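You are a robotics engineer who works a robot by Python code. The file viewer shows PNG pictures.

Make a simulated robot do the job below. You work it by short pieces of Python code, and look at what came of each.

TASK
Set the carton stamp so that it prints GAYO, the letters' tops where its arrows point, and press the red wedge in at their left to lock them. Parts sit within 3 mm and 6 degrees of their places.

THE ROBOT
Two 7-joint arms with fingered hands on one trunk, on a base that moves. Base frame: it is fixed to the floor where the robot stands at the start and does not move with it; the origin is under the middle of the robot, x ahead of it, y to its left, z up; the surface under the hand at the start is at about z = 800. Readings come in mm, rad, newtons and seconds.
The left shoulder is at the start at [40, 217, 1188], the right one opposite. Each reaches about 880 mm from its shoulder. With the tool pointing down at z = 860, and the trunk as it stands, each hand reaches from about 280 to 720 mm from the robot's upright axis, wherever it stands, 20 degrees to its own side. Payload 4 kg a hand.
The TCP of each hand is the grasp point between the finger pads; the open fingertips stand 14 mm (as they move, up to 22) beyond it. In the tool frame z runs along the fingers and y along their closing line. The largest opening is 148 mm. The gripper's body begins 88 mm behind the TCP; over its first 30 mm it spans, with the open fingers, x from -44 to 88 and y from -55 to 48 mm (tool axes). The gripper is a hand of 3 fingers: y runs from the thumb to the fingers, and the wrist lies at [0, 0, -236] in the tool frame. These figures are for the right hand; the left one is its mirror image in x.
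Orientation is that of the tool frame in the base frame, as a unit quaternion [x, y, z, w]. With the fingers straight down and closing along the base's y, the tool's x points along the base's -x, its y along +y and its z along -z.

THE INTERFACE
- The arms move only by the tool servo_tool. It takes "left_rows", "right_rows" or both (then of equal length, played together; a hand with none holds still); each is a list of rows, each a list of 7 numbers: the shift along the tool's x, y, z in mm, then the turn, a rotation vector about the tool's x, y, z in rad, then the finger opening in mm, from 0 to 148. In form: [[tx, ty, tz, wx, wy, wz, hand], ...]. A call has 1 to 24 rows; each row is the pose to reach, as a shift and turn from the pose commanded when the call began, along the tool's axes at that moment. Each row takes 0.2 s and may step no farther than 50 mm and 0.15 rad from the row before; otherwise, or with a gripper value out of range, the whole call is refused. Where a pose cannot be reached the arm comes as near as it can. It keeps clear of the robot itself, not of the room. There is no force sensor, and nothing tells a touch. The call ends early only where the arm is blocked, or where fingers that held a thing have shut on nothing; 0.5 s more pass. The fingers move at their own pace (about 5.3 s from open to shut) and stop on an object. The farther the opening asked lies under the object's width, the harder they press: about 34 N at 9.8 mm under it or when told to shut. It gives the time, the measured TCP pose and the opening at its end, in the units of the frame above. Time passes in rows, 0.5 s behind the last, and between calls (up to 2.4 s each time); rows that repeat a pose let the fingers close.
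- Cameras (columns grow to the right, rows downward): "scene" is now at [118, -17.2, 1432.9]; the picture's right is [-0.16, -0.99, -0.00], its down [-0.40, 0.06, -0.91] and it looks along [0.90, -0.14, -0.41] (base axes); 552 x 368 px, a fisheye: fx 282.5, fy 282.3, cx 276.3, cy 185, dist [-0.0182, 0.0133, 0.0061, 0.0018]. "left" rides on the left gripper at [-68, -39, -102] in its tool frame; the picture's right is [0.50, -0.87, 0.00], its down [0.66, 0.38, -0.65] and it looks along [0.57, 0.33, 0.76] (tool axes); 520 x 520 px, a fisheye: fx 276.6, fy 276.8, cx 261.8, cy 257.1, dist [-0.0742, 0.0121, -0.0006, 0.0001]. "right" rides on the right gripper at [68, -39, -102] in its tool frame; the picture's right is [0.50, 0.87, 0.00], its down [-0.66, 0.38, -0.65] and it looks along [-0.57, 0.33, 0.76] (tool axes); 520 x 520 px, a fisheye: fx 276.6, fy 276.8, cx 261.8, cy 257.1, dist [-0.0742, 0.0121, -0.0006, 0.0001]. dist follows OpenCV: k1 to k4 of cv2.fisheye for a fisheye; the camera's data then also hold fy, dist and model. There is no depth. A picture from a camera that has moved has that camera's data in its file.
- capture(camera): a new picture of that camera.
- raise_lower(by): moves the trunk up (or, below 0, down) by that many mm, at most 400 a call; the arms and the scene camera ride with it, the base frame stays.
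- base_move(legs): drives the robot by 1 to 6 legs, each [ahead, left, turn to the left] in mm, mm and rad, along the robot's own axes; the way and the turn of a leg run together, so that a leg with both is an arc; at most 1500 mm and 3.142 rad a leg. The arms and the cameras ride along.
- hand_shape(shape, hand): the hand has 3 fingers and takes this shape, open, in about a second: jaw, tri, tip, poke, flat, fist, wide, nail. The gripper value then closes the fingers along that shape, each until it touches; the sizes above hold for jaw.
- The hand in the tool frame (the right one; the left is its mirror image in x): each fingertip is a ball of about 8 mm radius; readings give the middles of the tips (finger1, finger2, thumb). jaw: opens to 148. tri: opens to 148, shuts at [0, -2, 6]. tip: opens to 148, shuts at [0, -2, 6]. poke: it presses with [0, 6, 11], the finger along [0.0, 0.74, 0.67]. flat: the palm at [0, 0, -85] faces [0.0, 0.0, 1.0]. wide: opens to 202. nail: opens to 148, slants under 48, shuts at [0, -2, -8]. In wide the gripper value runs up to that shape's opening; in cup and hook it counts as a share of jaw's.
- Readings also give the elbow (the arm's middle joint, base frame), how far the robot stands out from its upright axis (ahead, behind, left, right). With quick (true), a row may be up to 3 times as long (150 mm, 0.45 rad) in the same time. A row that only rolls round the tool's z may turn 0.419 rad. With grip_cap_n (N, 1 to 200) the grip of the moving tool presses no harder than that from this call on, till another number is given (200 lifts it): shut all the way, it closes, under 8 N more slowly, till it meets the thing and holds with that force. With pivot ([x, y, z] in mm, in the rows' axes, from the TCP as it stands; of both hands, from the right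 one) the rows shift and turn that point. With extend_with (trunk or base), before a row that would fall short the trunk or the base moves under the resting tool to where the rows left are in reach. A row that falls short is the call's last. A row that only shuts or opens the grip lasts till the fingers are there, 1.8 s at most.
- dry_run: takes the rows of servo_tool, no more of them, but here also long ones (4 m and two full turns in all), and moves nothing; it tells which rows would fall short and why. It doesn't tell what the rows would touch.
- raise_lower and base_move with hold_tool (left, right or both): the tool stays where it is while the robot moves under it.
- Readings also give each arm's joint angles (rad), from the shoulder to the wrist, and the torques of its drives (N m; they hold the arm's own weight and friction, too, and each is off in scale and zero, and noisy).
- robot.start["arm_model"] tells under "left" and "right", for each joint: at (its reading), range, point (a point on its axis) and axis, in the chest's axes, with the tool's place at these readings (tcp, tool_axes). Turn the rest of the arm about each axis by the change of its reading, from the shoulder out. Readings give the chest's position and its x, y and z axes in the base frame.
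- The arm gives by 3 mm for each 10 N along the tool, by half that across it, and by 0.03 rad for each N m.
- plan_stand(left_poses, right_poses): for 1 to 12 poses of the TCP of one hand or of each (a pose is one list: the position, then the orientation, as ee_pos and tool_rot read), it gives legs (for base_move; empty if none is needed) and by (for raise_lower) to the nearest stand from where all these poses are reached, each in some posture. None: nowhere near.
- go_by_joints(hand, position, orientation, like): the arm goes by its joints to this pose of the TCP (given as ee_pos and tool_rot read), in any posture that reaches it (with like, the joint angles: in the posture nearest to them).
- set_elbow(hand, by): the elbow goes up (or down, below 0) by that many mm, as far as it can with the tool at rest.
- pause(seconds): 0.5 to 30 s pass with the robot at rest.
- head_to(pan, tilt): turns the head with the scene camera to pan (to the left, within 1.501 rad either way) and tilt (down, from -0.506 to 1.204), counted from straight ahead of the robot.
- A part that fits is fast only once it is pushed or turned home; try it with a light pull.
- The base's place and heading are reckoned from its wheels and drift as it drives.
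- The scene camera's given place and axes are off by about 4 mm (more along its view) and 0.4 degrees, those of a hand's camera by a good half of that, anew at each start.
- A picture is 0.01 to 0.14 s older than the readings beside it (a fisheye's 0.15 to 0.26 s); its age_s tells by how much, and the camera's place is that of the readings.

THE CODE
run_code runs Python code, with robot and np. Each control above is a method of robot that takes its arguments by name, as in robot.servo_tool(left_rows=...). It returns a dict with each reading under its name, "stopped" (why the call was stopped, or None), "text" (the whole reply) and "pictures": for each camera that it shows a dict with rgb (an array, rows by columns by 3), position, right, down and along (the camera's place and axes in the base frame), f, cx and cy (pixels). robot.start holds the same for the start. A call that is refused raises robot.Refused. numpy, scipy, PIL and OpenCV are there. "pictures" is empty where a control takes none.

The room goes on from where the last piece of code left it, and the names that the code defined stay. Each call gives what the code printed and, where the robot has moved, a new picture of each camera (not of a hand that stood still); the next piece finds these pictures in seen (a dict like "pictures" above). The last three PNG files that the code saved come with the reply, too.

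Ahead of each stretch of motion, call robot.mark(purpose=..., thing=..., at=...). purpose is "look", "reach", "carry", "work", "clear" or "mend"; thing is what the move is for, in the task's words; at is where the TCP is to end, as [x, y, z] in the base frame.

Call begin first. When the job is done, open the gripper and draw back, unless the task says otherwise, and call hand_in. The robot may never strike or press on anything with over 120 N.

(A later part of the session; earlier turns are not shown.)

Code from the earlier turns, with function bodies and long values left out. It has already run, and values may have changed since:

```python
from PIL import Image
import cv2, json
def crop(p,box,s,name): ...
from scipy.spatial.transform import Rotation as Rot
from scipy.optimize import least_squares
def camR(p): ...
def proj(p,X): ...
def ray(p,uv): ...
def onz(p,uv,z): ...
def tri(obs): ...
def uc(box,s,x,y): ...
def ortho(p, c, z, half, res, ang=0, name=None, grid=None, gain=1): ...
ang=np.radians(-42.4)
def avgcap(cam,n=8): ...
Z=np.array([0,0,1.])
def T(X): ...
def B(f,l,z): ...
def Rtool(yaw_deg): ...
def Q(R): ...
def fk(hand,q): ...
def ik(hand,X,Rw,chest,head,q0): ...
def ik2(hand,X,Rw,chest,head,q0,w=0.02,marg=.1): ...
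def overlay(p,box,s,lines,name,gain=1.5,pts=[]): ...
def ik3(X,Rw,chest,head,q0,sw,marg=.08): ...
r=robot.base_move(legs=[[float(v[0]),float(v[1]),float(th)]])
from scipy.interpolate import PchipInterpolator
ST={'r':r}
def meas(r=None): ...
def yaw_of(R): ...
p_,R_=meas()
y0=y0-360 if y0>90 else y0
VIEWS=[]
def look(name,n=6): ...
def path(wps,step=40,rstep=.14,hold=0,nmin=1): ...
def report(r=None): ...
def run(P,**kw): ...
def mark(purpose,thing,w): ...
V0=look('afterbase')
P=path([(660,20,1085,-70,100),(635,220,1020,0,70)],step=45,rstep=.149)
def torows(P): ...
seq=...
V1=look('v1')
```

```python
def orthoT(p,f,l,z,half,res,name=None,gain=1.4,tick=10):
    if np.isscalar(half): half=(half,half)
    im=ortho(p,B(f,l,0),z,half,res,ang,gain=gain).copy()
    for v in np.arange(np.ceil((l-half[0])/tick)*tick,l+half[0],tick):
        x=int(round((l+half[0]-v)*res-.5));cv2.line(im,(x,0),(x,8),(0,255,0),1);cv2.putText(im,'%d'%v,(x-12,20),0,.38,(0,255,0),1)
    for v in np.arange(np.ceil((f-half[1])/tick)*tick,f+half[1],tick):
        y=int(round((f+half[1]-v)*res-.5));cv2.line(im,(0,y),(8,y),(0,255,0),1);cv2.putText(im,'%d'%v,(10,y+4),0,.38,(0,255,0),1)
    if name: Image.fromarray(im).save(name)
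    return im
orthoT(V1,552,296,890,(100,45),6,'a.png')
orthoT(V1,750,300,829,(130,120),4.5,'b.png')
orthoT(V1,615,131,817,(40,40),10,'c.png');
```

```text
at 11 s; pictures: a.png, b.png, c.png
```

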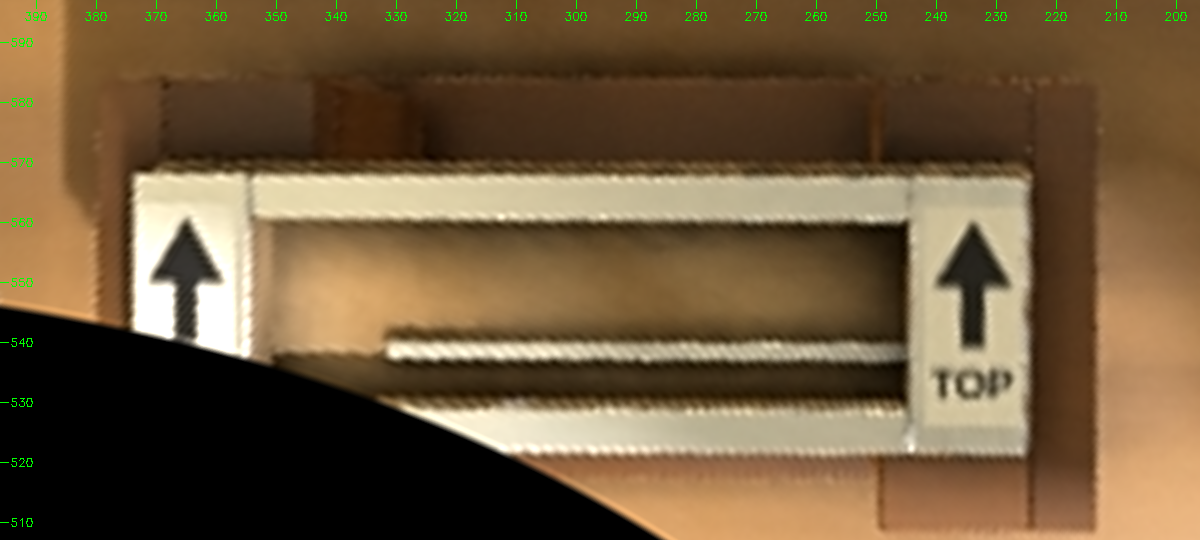

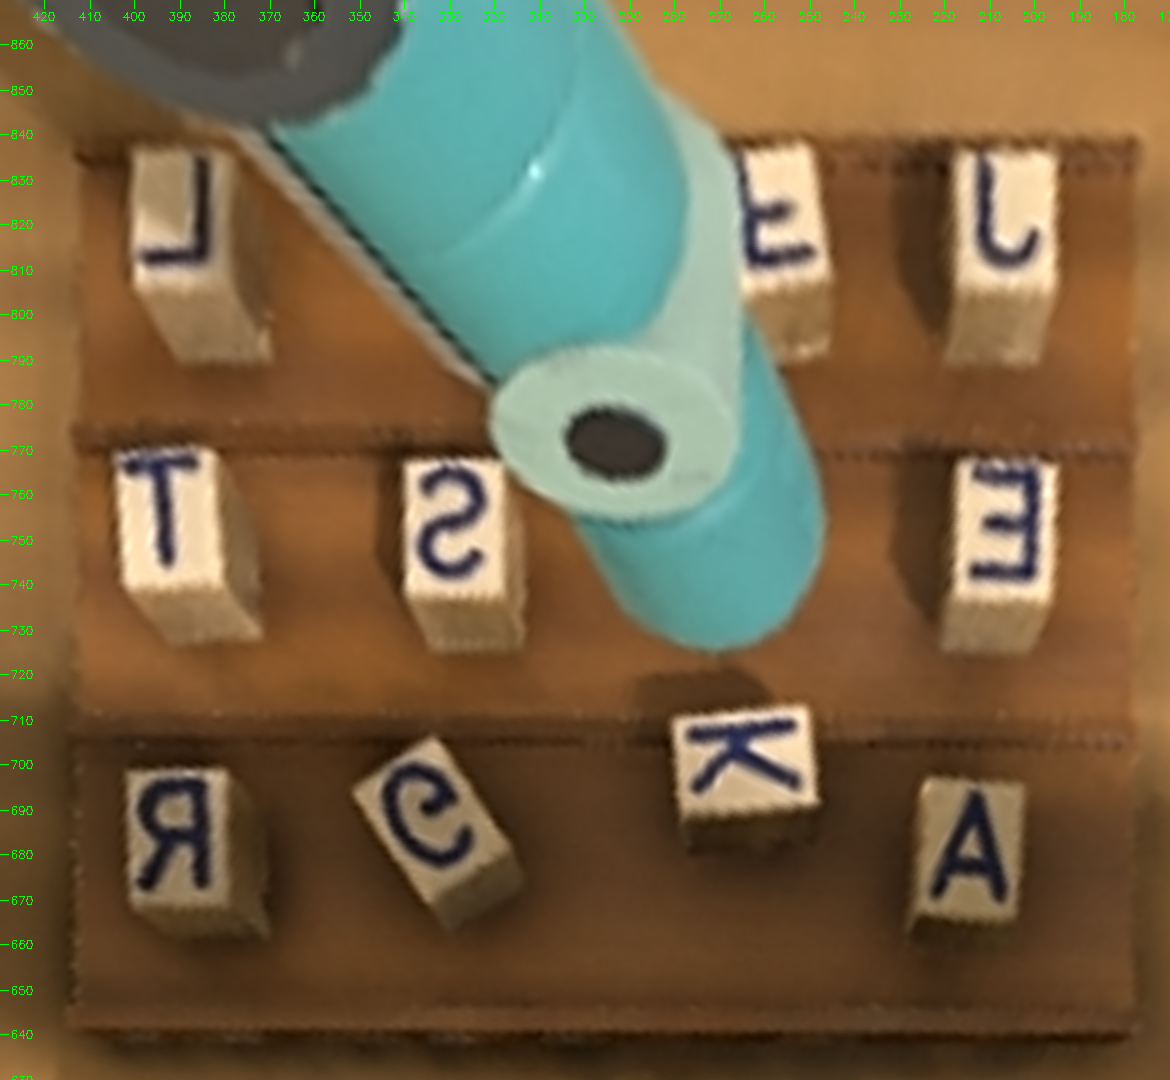

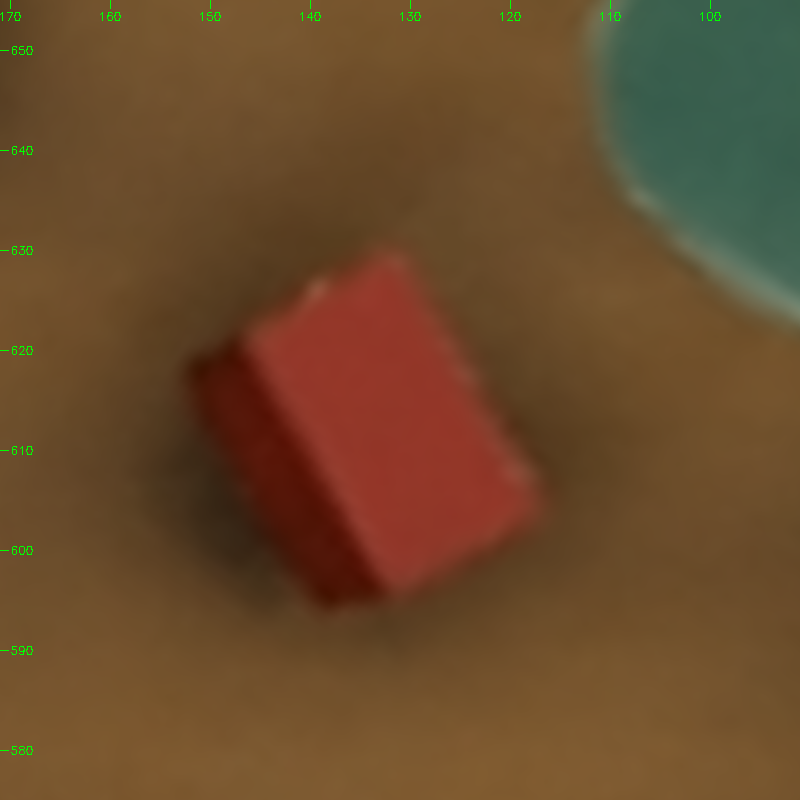

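```python
def tcp_for(f,l,yaw,yo=13.3,xo=0):
    R=Rtool(yaw);return T(B(f,l,0)-R[:,1]*yo-R[:,0]*xo)[:2]
g=tcp_for(688.5,335.5,-147)
P=path([(670,285,975,-80,64),(g[0],g[1],890,-147,58)])
print(len(P),robot.dry_run(left_rows=torows(P))['text'])
mark('reach','letter G',P[-1])
run(P)
V2=look('v2')
crop(V2,(0,0,520,520),2,'a.png')
orthoT(V2,720,310,829,(120,90),5,'b.png')
orthoT(V2,552,296,890,(100,45),6,'c.png');
```

```text
19 every row is in reach
left fingertips at the last pose, as now bent (base frame): [[773.0, -216.0, 885.0], [700.0, -204.0, 885.0], [726.0, -273.0, 884.0]]
t 15.2 stopped None | cmd [ 695.74  324.35  890.   -147.     58.  ] | meas [697.72 322.8  889.8 ] yaw 212.88 tilt [0.02 0.16]
 gap 57.8 tips [[-32.1, 18.5, 5.8], [32.0, 17.8, 5.5], [-0.4, -37.7, 6.4]]
 q [ 1.67  1.7  -1.85  1.54 -2.08  1.66 -1.3 ] tau [ 2.73 -2.53  6.93 -0.11  0.06 -0.22  0.1 ] elbow [ 420.46  346.15 1179.4 ] chest [ 201.54 -192.84 1188.3 ]
at 15 s; pictures: scene, left, a.png, b.png, c.png
```

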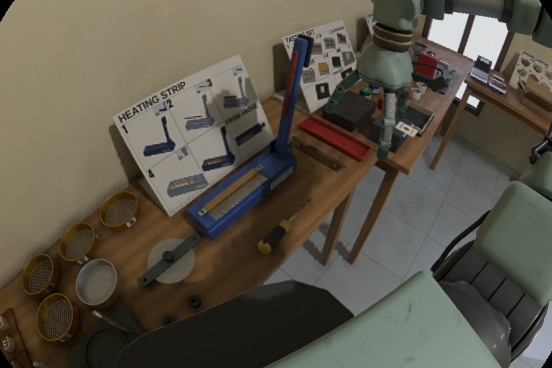

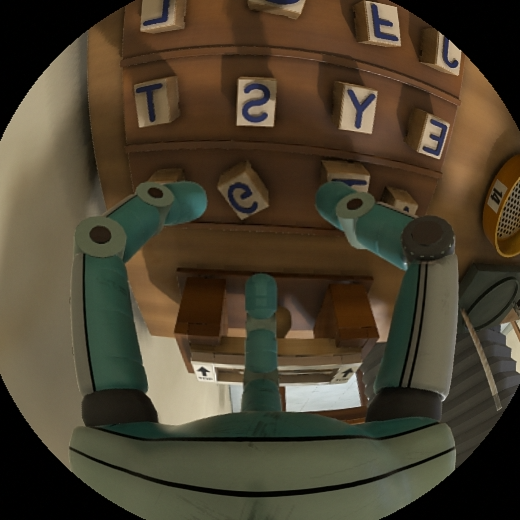

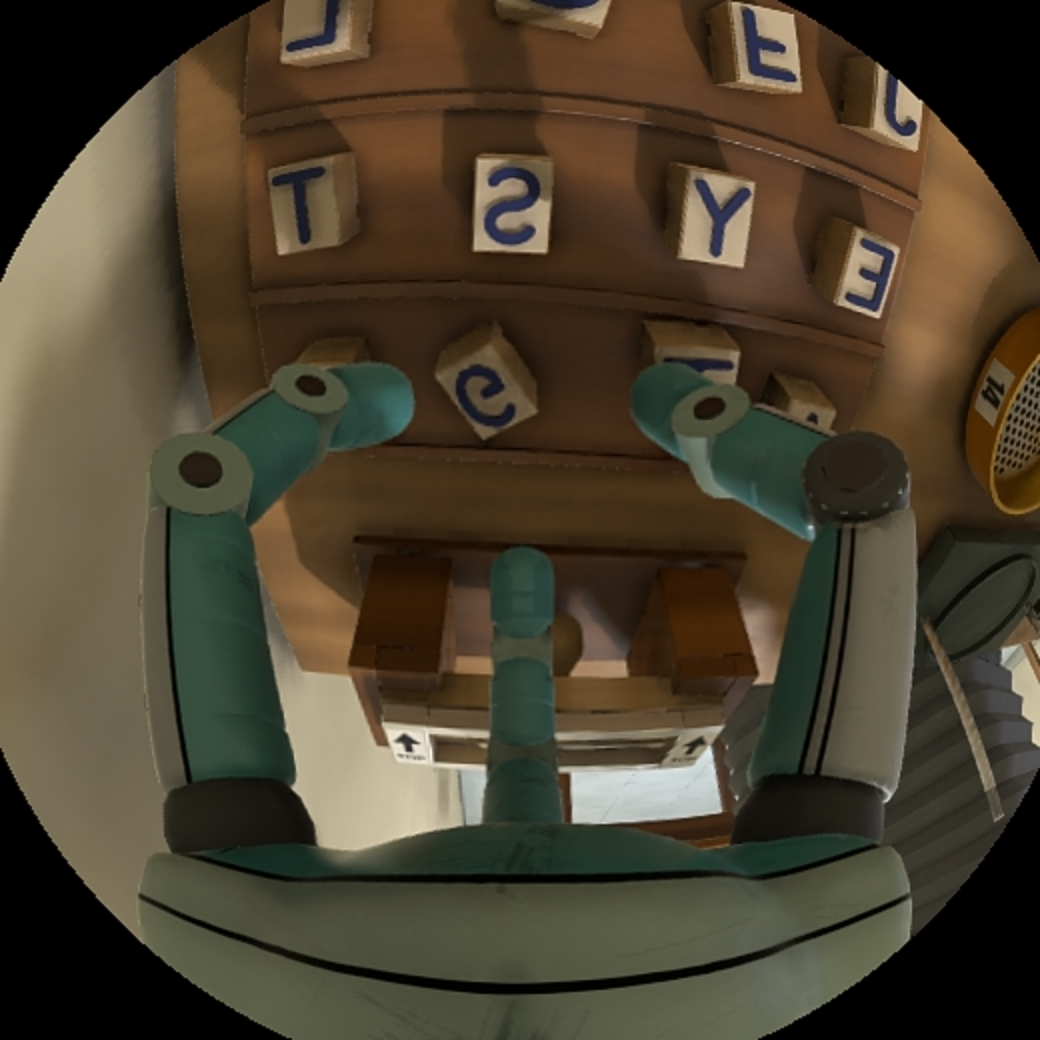

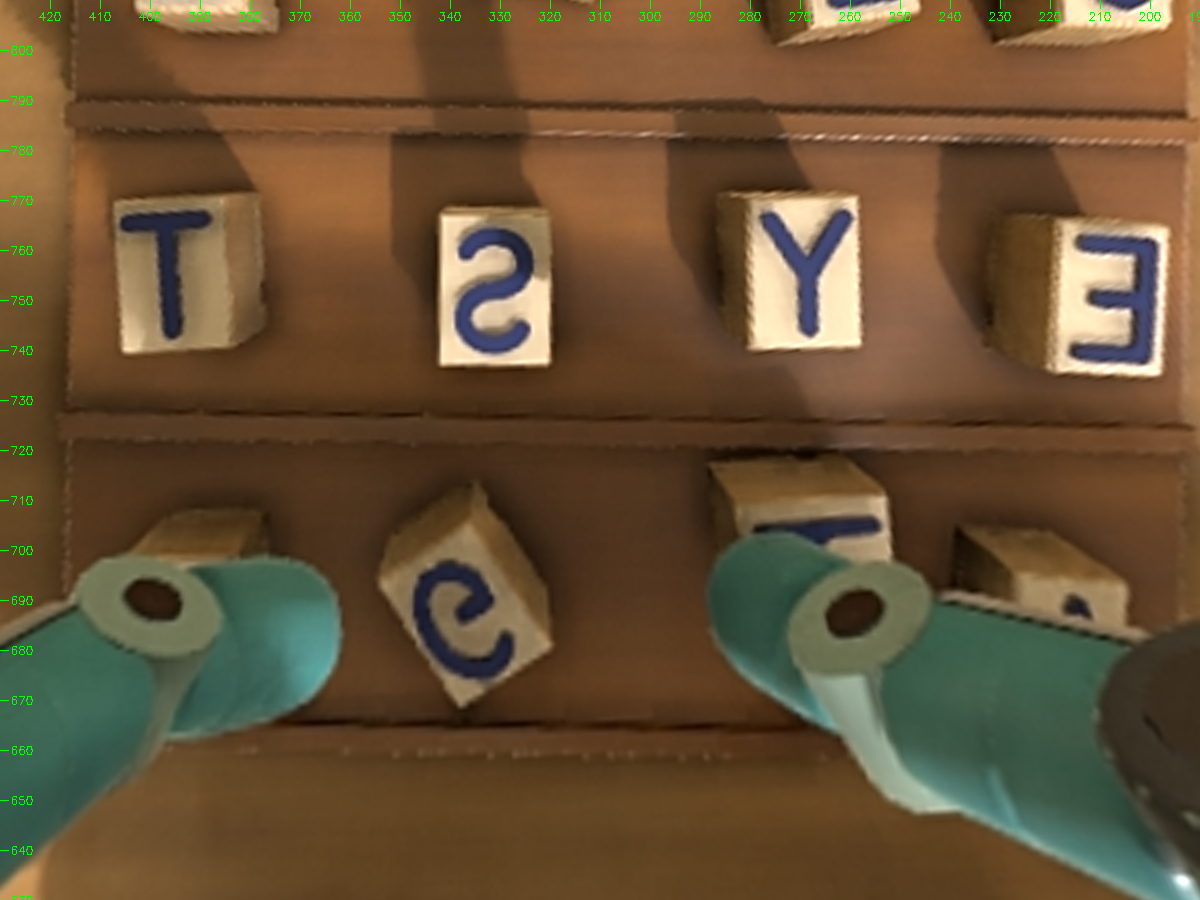

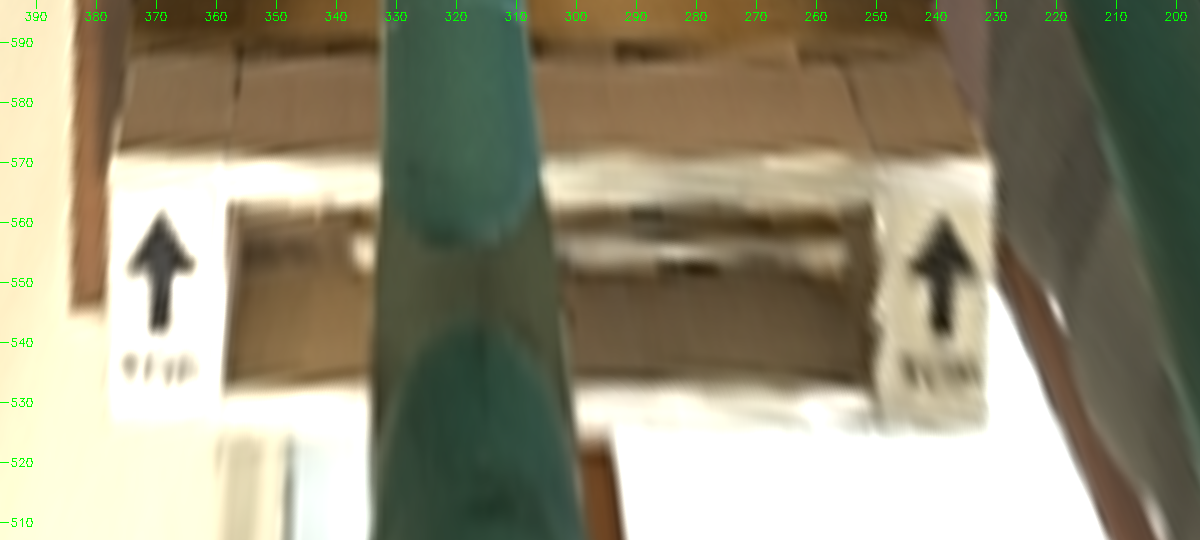

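```python
from scipy.ndimage import map_coordinates, gaussian_filter1d
HE=np.zeros(6)
def cal(p,he=None,dv=None):
    he=HE if he is None else he
    q=dict(p);Rt=p['Rt'];R=Rot.from_rotvec(Rt@he[3:]*1e-3).as_matrix()@camR(p);pos=p['position']+Rt@he[:3]
    if dv is not None:
        dR=Rot.from_rotvec(dv[3:]*1e-3).as_matrix();R=dR@R;pos=p['ee']+dR@(pos-p['ee'])+dv[:3]
    q['position']=pos;q['right'],q['down'],q['along']=R.T;return q
def o2px(p,spec,xy):
    f,l,z,hx,hy,res=spec;return proj(p,B(f+hy-(xy[1]+.5)/res,l+hx-(xy[0]+.5)/res,z))
s1=(750,300,829,130,120,4.5);s2=(720,310,829,120,90,5);ss=(552,296,890,100,45,6)
c1=[(113,449),(217,446),(223,583),(124,588),(436,737),(505,848),(423,902),(353,791),(956,457),(1058,463),(1053,600),(950,597),(404,461),(505,595),(405,595)]
c2=[(114,199),(226,193),(234,347),(122,353),(468,518),(553,646),(461,708),(377,579),(1058,216),(1169,224),(1163,378),(1050,371),(440,214),(552,367),(440,366)]
obs=[(o2px(V1,s1,a),o2px(V2,s2,b)) for a,b in zip(c1,c2)]
obs+=[(o2px(V1,ss,a),o2px(V2,ss,b)) for a,b in [((186,265),(161,255)),((974,270),(943,258)),((134,172),(111,155)),((1030,177),(991,162)),((1028,455),(985,428))]]
def res(x):
    a,b=cal(V1,x[:6]),cal(V2,x[:6]);X=x[6:].reshape(-1,3)
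    return np.r_[((proj(a,X)-[o[0] for o in obs])/.4).ravel(),((proj(b,X)-[o[1] for o in obs])/.4).ravel(),x[:3]/2,x[3:6]/4,(X[:15,2]-X[:15,2].mean())/.2]
x0=np.r_[np.zeros(6),np.concatenate([tri([(V1,a),(V2,b)])[0] for a,b in obs])]
s=least_squares(res,x0);cov=np.linalg.inv(s.jac.T@s.jac)
print(s.x[:6],np.sqrt(np.diag(cov))[:6],np.sqrt(np.mean(s.fun**2)))
print(np.array([T(X) for X in s.x[6:].reshape(-1,3)]))
for v in (V0,V1,V2): print(v['Rt'].T@(v['position']-v['ee']),(v['Rt'].T@camR(v)).T.round(4).tolist())
def tiplines(p,rad=8):
    ls=[]
    for t in p['tips']:
        c=p['ee']+p['Rt']@t;d=c-p['position'];d/=np.linalg.norm(d);u=np.cross(d,Z);u/=np.linalg.norm(u);w=np.cross(d,u)
        A=np.linspace(0,2*np.pi,25);C=c+rad*(np.cos(A)[:,None]*u+np.sin(A)[:,None]*w)
        ls+=[(C[i],C[i+1],(255,0,0)) for i in range(24)]
    return ls
overlay(V2,(150,150,380,330),5,tiplines(V2),'a.png')
q=cal(V2,s.x[:6]);overlay(q,(150,150,380,330),5,tiplines(q),'b.png');
```

```text
[ 1.52 -3.12  0.   -7.76 -0.39 -1.36] [0.63 0.58 2.   1.71 2.   3.91] 0.9154098600359148
[[769.67 403.81 831.53]
 [770.84 381.56 831.51]
 [740.45 380.02 831.51]
 [739.2  402.12 831.52]
 [706.77 333.65 831.48]
 [681.78 317.19 831.6 ]
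 [669.55 335.29 831.64]
 [694.65 351.66 831.5 ]
 [767.06 218.41 831.73]
 [765.64 196.51 831.7 ]
 [735.52 197.6  831.72]
 [736.63 219.83 831.7 ]
 [766.92 339.45 831.58]
 [736.96 317.36 831.64]
 [737.04 339.4  831.61]
 [554.03 365.84 890.82]
 [553.23 235.05 889.86]
 [569.46 374.61 890.24]
 [568.52 226.09 889.39]
 [521.89 226.18 888.75]]
[ -69.36  -40.45 -102.58] [[0.5003, -0.8658, 0.0032], [0.6564, 0.3769, -0.6535], [0.5646, 0.3291, 0.7569]]
[ -67.7   -38.88 -102.25] [[0.5004, -0.8658, 0.0017], [0.656, 0.3779, -0.6533], [0.565, 0.3281, 0.7571]]
[ -67.94  -37.39 -102.56] [[0.5009, -0.8655, 0.0012], [0.6557, 0.3785, -0.6533], [0.565, 0.328, 0.7571]]
at 15 s; pictures: a.png, b.png
```

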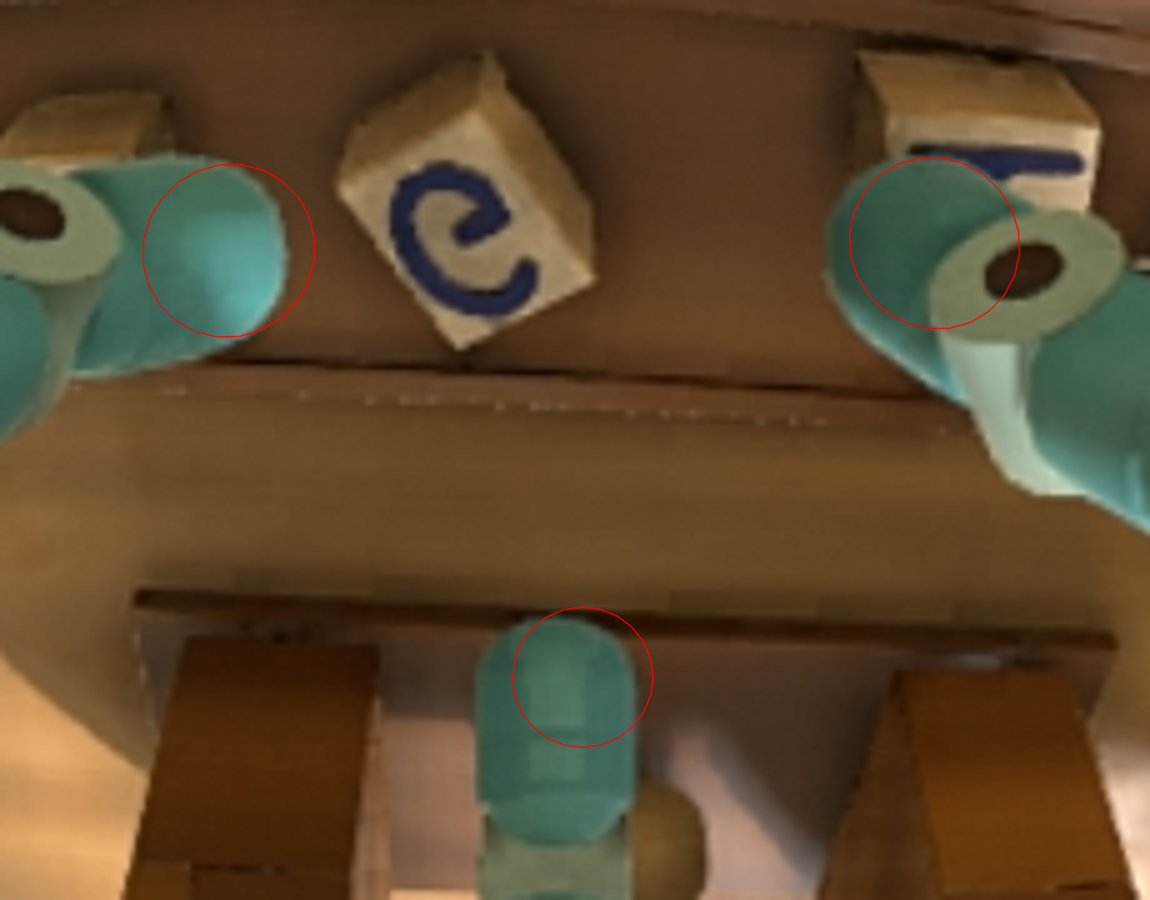

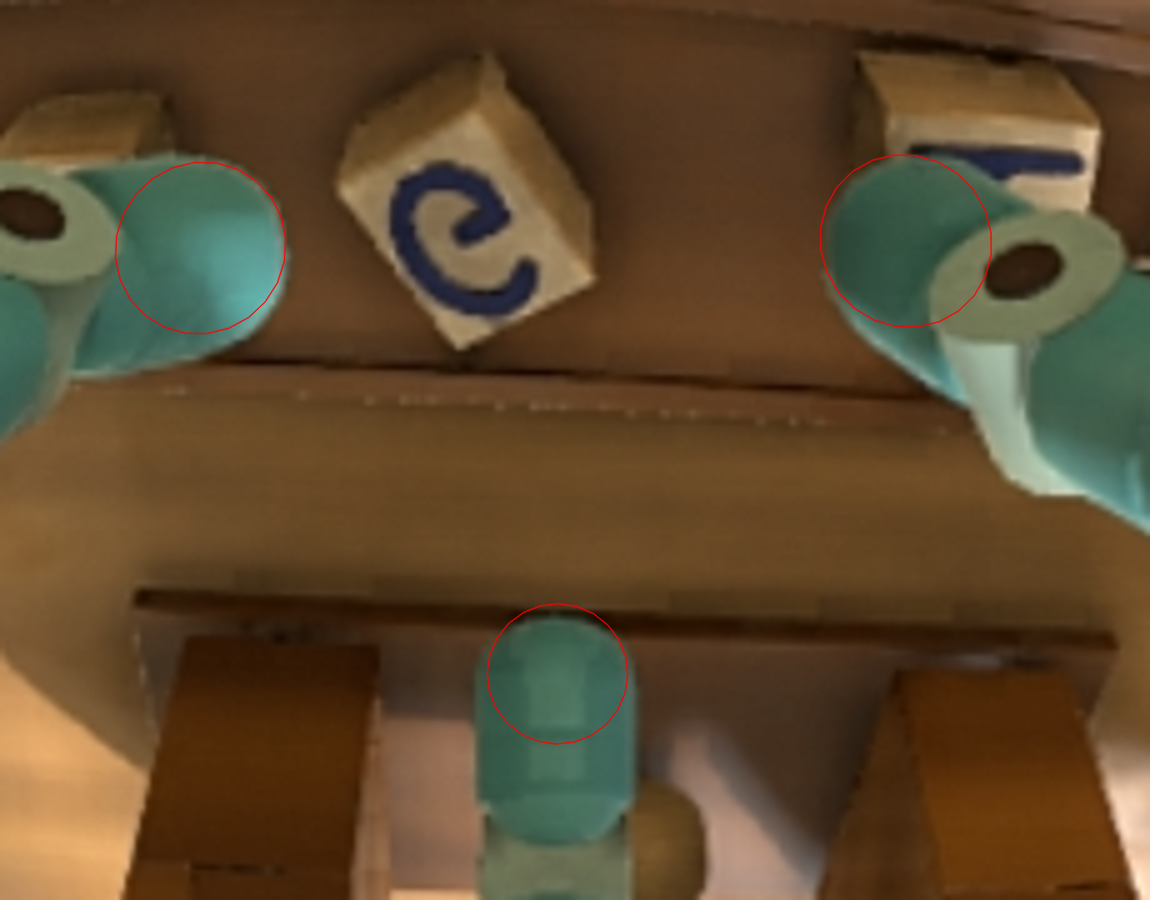

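```python
Rm=np.array([[0.5,-0.866,0],[0.656,0.3785,-0.6533],[0.5657,0.3266,0.7571]]).T;u,_,vt=np.linalg.svd(Rm);Rm=u@vt
pm=np.array([-67.8,-39.1,-102.3])
def cal(p,he=None,dv=None):
    he=HE if he is None else he
    q=dict(p);Rt=p['Rt'];ee=p['ee']
    if dv is not None: Rt=Rot.from_rotvec(dv[3:]*1e-3).as_matrix()@Rt;ee=ee+dv[:3]
    R=Rt@Rot.from_rotvec(he[3:]*1e-3).as_matrix()@Rm
    q['position']=ee+Rt@(pm+he[:3]);q['right'],q['down'],q['along']=R.T;q['ee']=ee;q['Rt']=Rt;return q
s=least_squares(res,x0);cov=np.linalg.inv(s.jac.T@s.jac)
print('ee based',s.x[:6],np.sqrt(np.diag(cov))[:6],np.sqrt(np.mean(s.fun**2)))
print(np.array([T(X) for X in s.x[6:].reshape(-1,3)])[[4,5,6,7,15,16,17,18,19]])
he_a=s.x[:6].copy()
print(seen['left']['position'],V2['position'],ST['r']['pictures'].keys())
ims=[]
for v in (V1,V2):
    ims.append(np.hstack([overlay(cal(v,h),(150,165,380,330),3,tiplines(cal(v,h)),None) for h in (np.zeros(6),he_a)]))
Image.fromarray(np.vstack(ims)).save('a.png')
```

```text
ee based [ 1.29 -1.99  0.   -8.62 -0.7  -0.86] [0.63 0.58 2.   1.71 2.   3.91] 0.8788339371945958
[[706.96 333.16 830.77]
 [681.9  316.64 830.89]
 [669.63 334.79 830.92]
 [694.8  351.21 830.79]
 [553.76 365.37 890.25]
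 [552.98 234.21 889.3 ]
 [569.23 374.17 889.67]
 [568.3  225.22 888.82]
 [521.57 225.32 888.2 ]]
[ 793.5 -280.4  992.4] [ 793.5 -280.4  992.4] dict_keys([])
at 15 s; pictures: a.png
```

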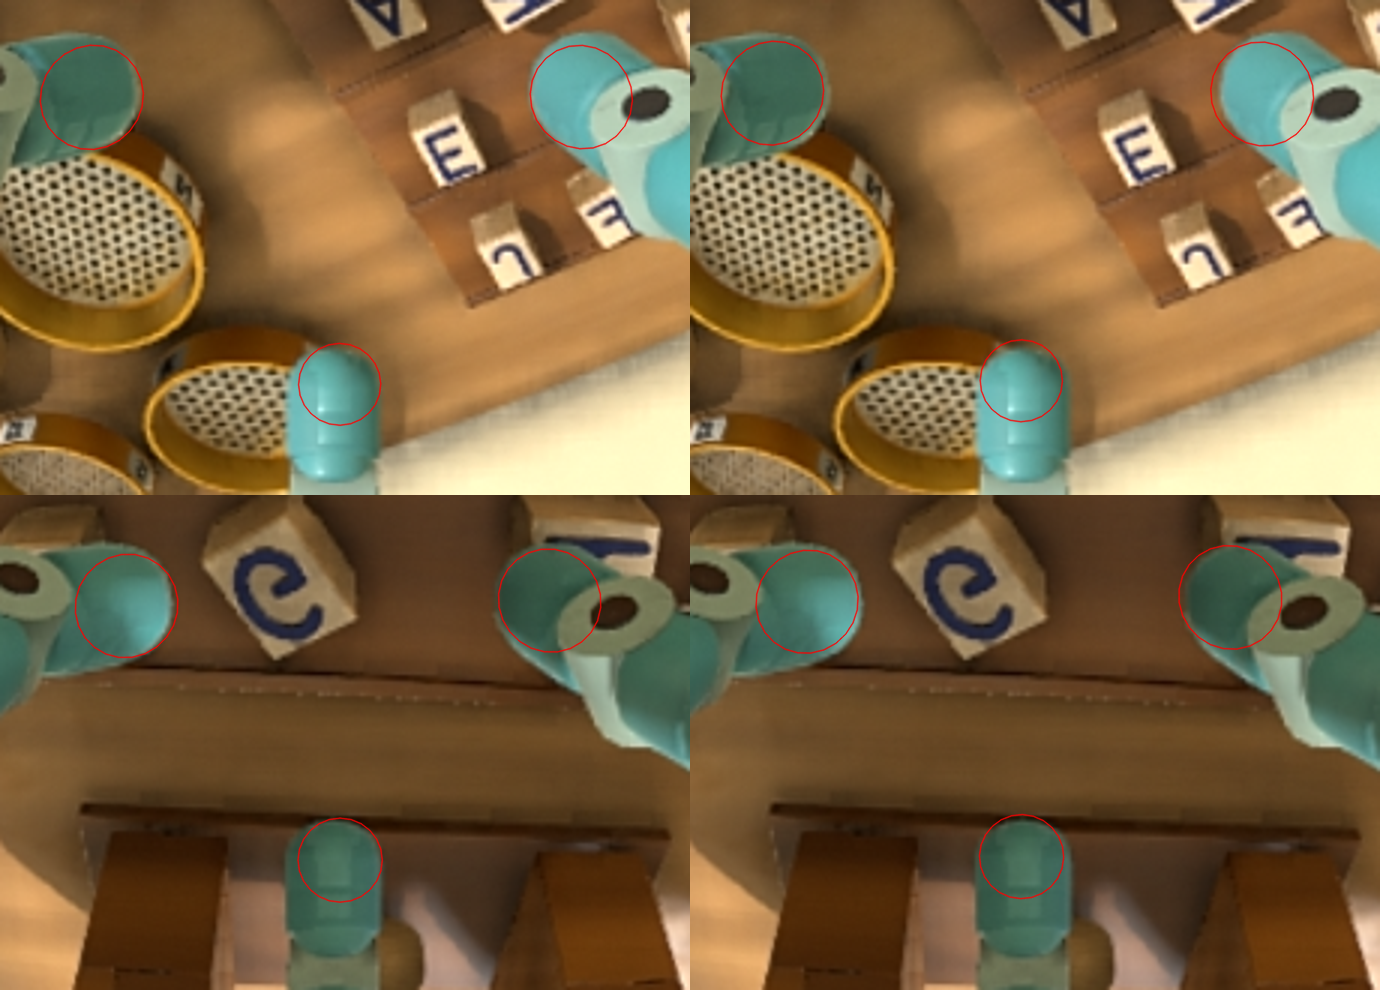

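```python
HE=he_a.copy()
def off():
    p,R=meas();o=np.r_[T(p),yaw_of(R)]-ST['cmd'][:4];o[3]=(o[3]+180)%360-180;return np.r_[o,0]
g=tcp_for(688.3,333.95,-146.7)
w=np.array([g[0],g[1],831.6,-146.7,49])-off()
P=path([w],step=16);P[:,4]=49
mark('reach','letter G',P[-1])
run(P)
V3=look('v3');q=cal(V3)
def boxl(f,l,z,yaw,a=30,b=22,h=22,col=(0,255,0),R=None):
    R=Rtool(yaw) if R is None else R;c=B(f,l,z)
    C=[c+R@np.array([sx*a/2,sy*b/2,0]) for sx,sy in [(1,1),(1,-1),(-1,-1),(-1,1)]];D=[x+R[:,2]*h for x in C]
    return [(C[i],C[(i+1)%4],col) for i in range(4)]+([(D[i],D[(i+1)%4],col) for i in range(4)]+[(C[i],D[i],col) for i in range(4)] if h else [])
overlay(q,(150,150,380,340),5,tiplines(q)+boxl(688.3,333.95,830.8,-146.7),'a.png');
```

```text
t 16.6 stopped None | cmd [ 693.63  324.38  831.8  -146.58   49.  ] | meas [696.27 325.13 832.2 ] yaw 213.34 tilt [ 0.23 -0.11]
 gap 49.3 tips [[-28.6, 16.7, 5.0], [28.5, 16.0, 6.4], [-0.4, -31.9, 6.2]]
 q [ 1.68  1.66 -2.07  1.49 -1.94  1.4  -1.21] tau [ 2.93 -2.52  6.25 -0.07  0.06 -0.17  0.18] elbow [ 433.36  341.81 1175.3 ] chest [ 201.75 -192.92 1188.1 ]
at 17 s; pictures: scene, left, a.png
```

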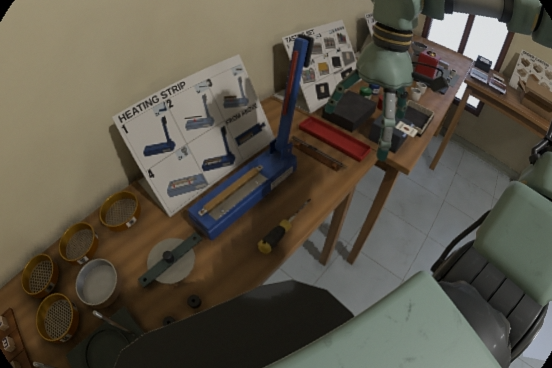

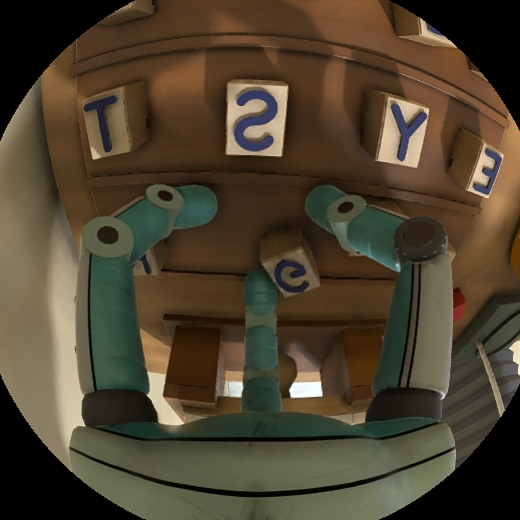

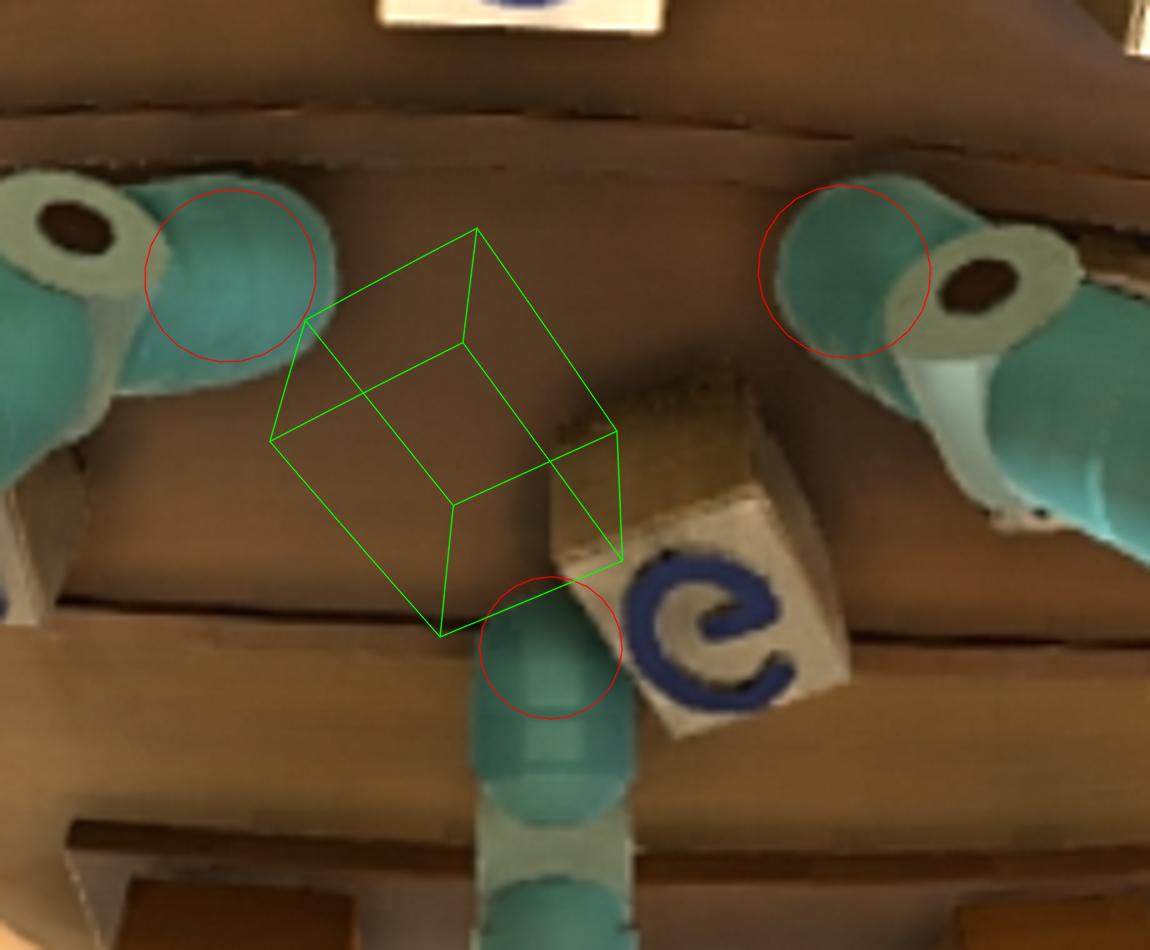

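```python
def pnp(p,uvs,pts,x0):
    def rs(x):
        R=Rot.from_rotvec(B(x[4],x[5],0)*np.pi/180).as_matrix()@Rtool(x[3]);return (proj(p,B(*x[:3])+np.asarray(pts)@R.T)-uvs).ravel()
    s=least_squares(rs,x0);return s.x,np.abs(s.fun).max()
bb=(150,150)
uvs=[uc(bb,5,*a) for a in [(676,739),(850,680),(760,497),(556,567),(742,376),(553,430)]]
print(pnp(q,uvs,[(15,11,0),(15,-11,0),(-15,-11,0),(-15,11,0),(-15,-11,22),(-15,11,22)],[680,320,830,-150,0,0]))
V3b=look('v3b');print(np.abs(V3b['rgb']-V3['rgb']).max())
print(V3['Rt'].T@(V3['position']-V3['ee']))
crop(V3b,(0,0,520,520),2,'a.png')
orthoT(cal(V3b),710,310,830.8,(120,90),5,'b.png');
print(ST['r']['text']);print(P)
```

```text
(array([ 672.34,  306.01,  830.34, -150.73,    0.03,   -1.22]), np.float64(1.6055032499688195))
2.833333333333343
[ -66.64  -40.23 -102.49]
time_s: 16.6
left_ee_pos: [733.4, -229.4, 832.2]
left_tool_rot: [0.079, 0.997, -0.002, 0.001]
left_finger_gap: 49.3
left_shape: jaw
left_fingertips: [[-28.6, 16.7, 5.0], [28.5, 16.0, 6.4], [-0.4, -31.9, 6.2]]
left_joint angles: [1.682, 1.66, -2.066, 1.489, -1.944, 1.396, -1.206]
left_joint torques: [2.93, -2.52, 6.25, -0.07, 0.06, -0.17, 0.18]
left_elbow: [550.5, -39.8, 1175.3]
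right_ee_pos: [-150.2, -768.9, 1115.2]
right_tool_rot: [0.52, 0.854, 0.001, -0.001]
right_finger_gap: 147.7
right_shape: jaw
right_fingertips: [[71.3, 41.6, 5.3], [-71.6, 41.0, 5.3], [-0.1, -82.1, 5.8]]
right_joint angles: [-0.218, 2.192, 0.326, 2.053, -1.478, 1.609, 1.682]
right_joint torques: [8.67, 10.31, 5.08, -2.69, -0.09, -0.02, -0.05]
right_elbow: [-381.3, -614.1, 1400.0]
left joints allow a turn about the tool's z of: [1.745, -4.189]
trunk travel left (down, up): [-359.0, 147.0]
robot x, y, heading: [15.0, -276.7, -1.095]
stands out: [444.0, 276.0, 728.0, 588.0]
chest position: [18.9, -278.5, 1188.1]
chest axes: [[0.4605, -0.8877, -0.0025], [0.8877, 0.4605, -0.0009], [0.0019, -0.0018, 1.0]]
head pan, tilt: [-0.499, 0.85]
[[ 695.21  324.35  875.45 -146.9    49.  ]
 [ 694.68  324.36  860.9  -146.79   49.  ]
 [ 694.16  324.37  846.35 -146.69   49.  ]
 [ 693.63  324.38  831.8  -146.58   49.  ]]
at 17 s; pictures: a.png, b.png
```

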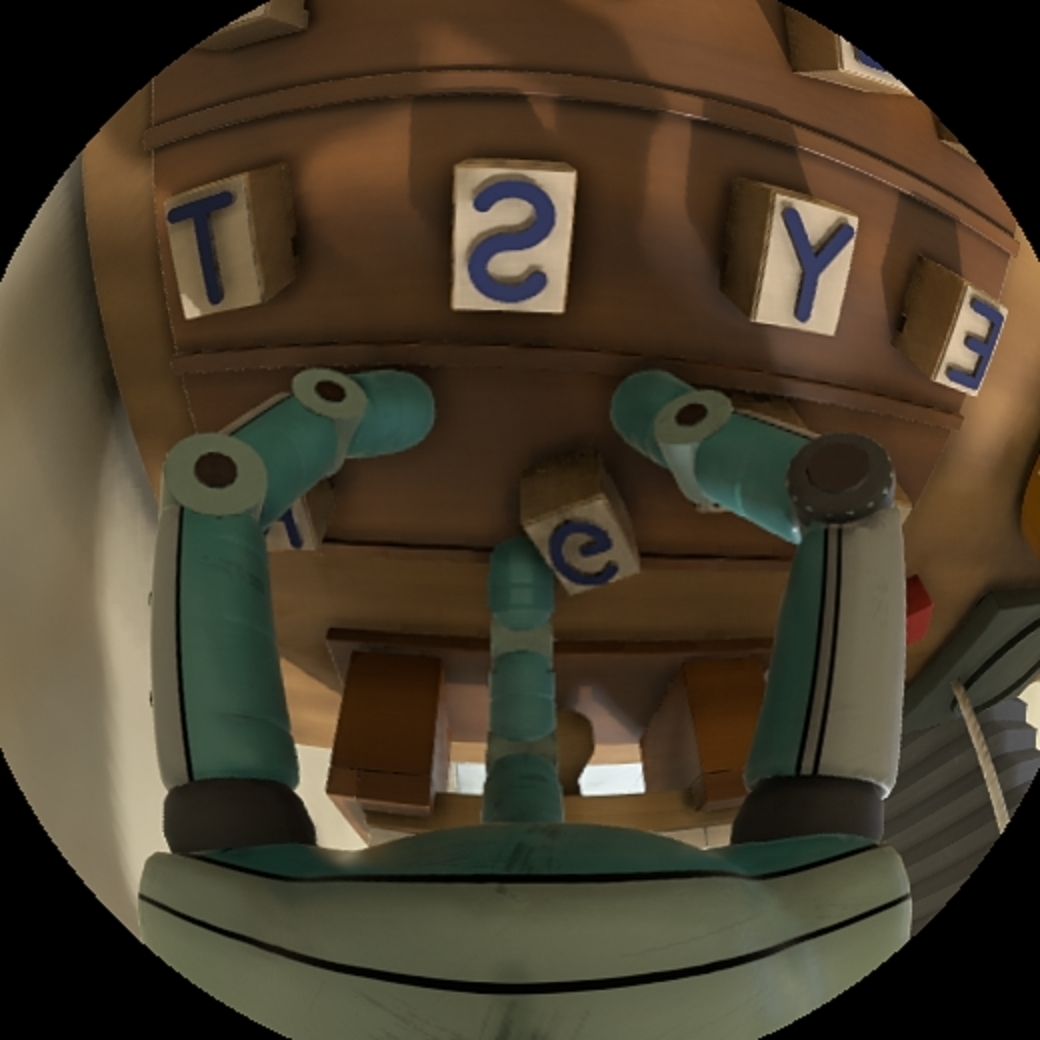

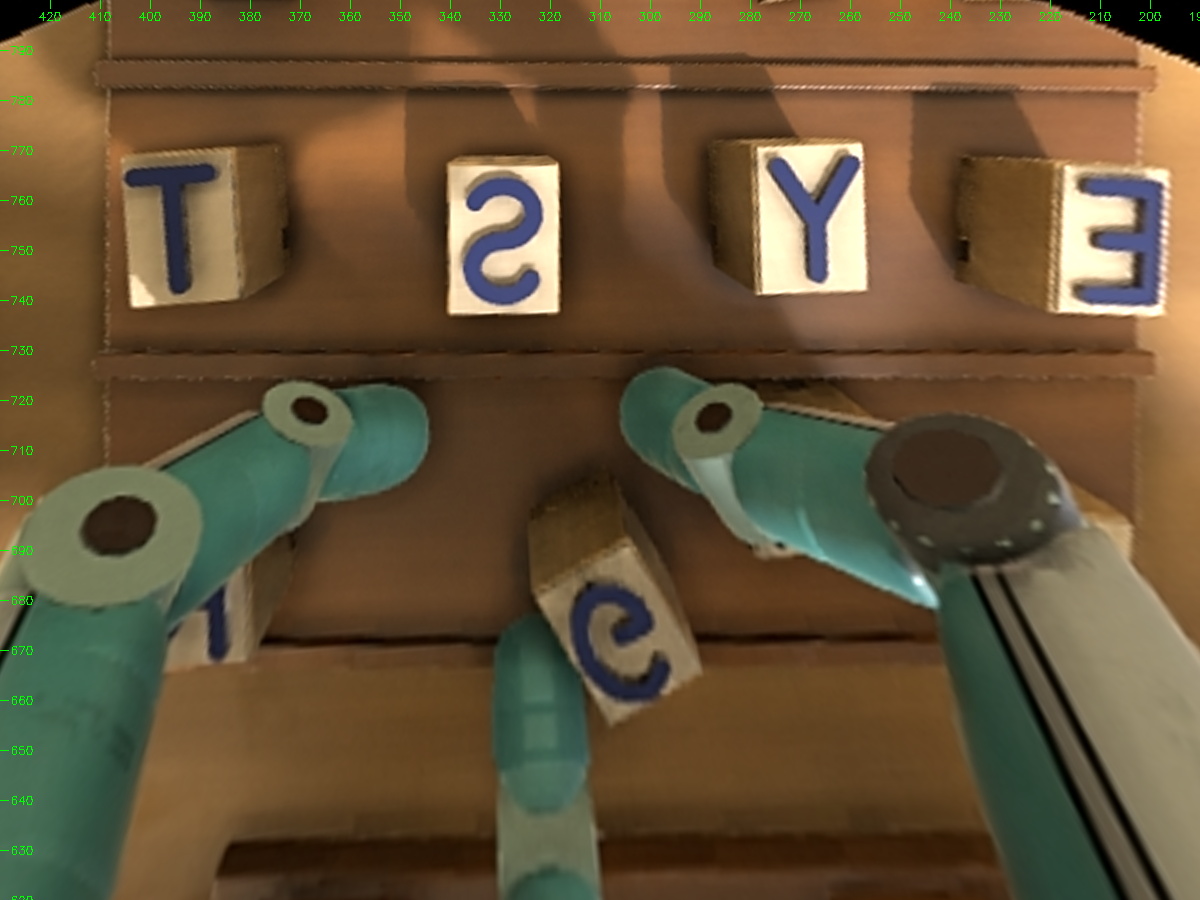

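```python
g=tcp_for(672.6,306.0,-210.7,yo=-6.65,xo=-11.5)
o=off();c=ST['cmd'].copy()
up=[c+np.array([-.5,1,z,0,0]) for z in (3,7,12,18,26)]
w=np.array([g[0],g[1],858,-210.7,66])-o
sv=ST['cmd'];ST['cmd']=up[-1];mid=(up[-1]+w)/2;mid[2]=872;P2=path([mid,w],rstep=.13);ST['cmd']=sv
P=np.vstack([up,P2]);print(P)
print(robot.dry_run(left_rows=torows(P))['text'])
mark('mend','letter G',P[-1])
run(P)
V4=look('v4');q=cal(V4);print(V4['Rt'].T@(V4['position']-V4['ee']))
overlay(q,(150,130,380,340),5,tiplines(q)+boxl(672.6,306,830.8,-150.7),'a.png');
orthoT(q,710,310,830.8,(120,90),5,'b.png');
```

```text
[[ 693.13  325.38  834.8  -146.58   49.  ]
 [ 693.13  325.38  838.8  -146.58   49.  ]
 [ 693.13  325.38  843.8  -146.58   49.  ]
 [ 693.13  325.38  849.8  -146.58   49.  ]
 [ 693.13  325.38  857.8  -146.58   49.  ]
 [ 689.83  324.43  863.42 -153.7    50.89]
 [ 686.53  323.48  867.63 -160.81   52.78]
 [ 683.24  322.53  870.43 -167.93   54.67]
 [ 679.94  321.58  871.83 -175.04   56.56]
 [ 676.65  320.63  871.82 -182.16   58.44]
 [ 673.35  319.68  870.39 -189.27   60.33]
 [ 670.06  318.73  867.54 -196.39   62.22]
 [ 666.76  317.79  863.28 -203.51   64.11]
 [ 663.46  316.84  857.6  -210.62   66.  ]]
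every row is in reach
left fingertips at the last pose, as now bent (base frame): [[728.0, -237.0, 853.0], [712.0, -183.0, 852.0], [674.0, -224.0, 852.0]]
t 20.0 stopped None | cmd [ 663.46  316.84  857.6  -210.62   66.  ] | meas [664.13 317.18 858.4 ] yaw 149.23 tilt [0.22 0.14]
 gap 65.9 tips [[-34.6, 20.2, 6.7], [35.1, 19.7, 5.9], [0.7, -40.9, 6.5]]
 q [ 1.61  1.77 -1.9   1.66 -2.05  1.52 -2.3 ] tau [ 1.53 -2.06  6.79 -0.16  0.07 -0.02  0.1 ] elbow [ 395.74  353.64 1174.8 ] chest [ 201.33 -192.9  1187.8 ]
[ -69.22  -39.8  -101.42]
at 20 s; pictures: scene, left, a.png, b.png
```

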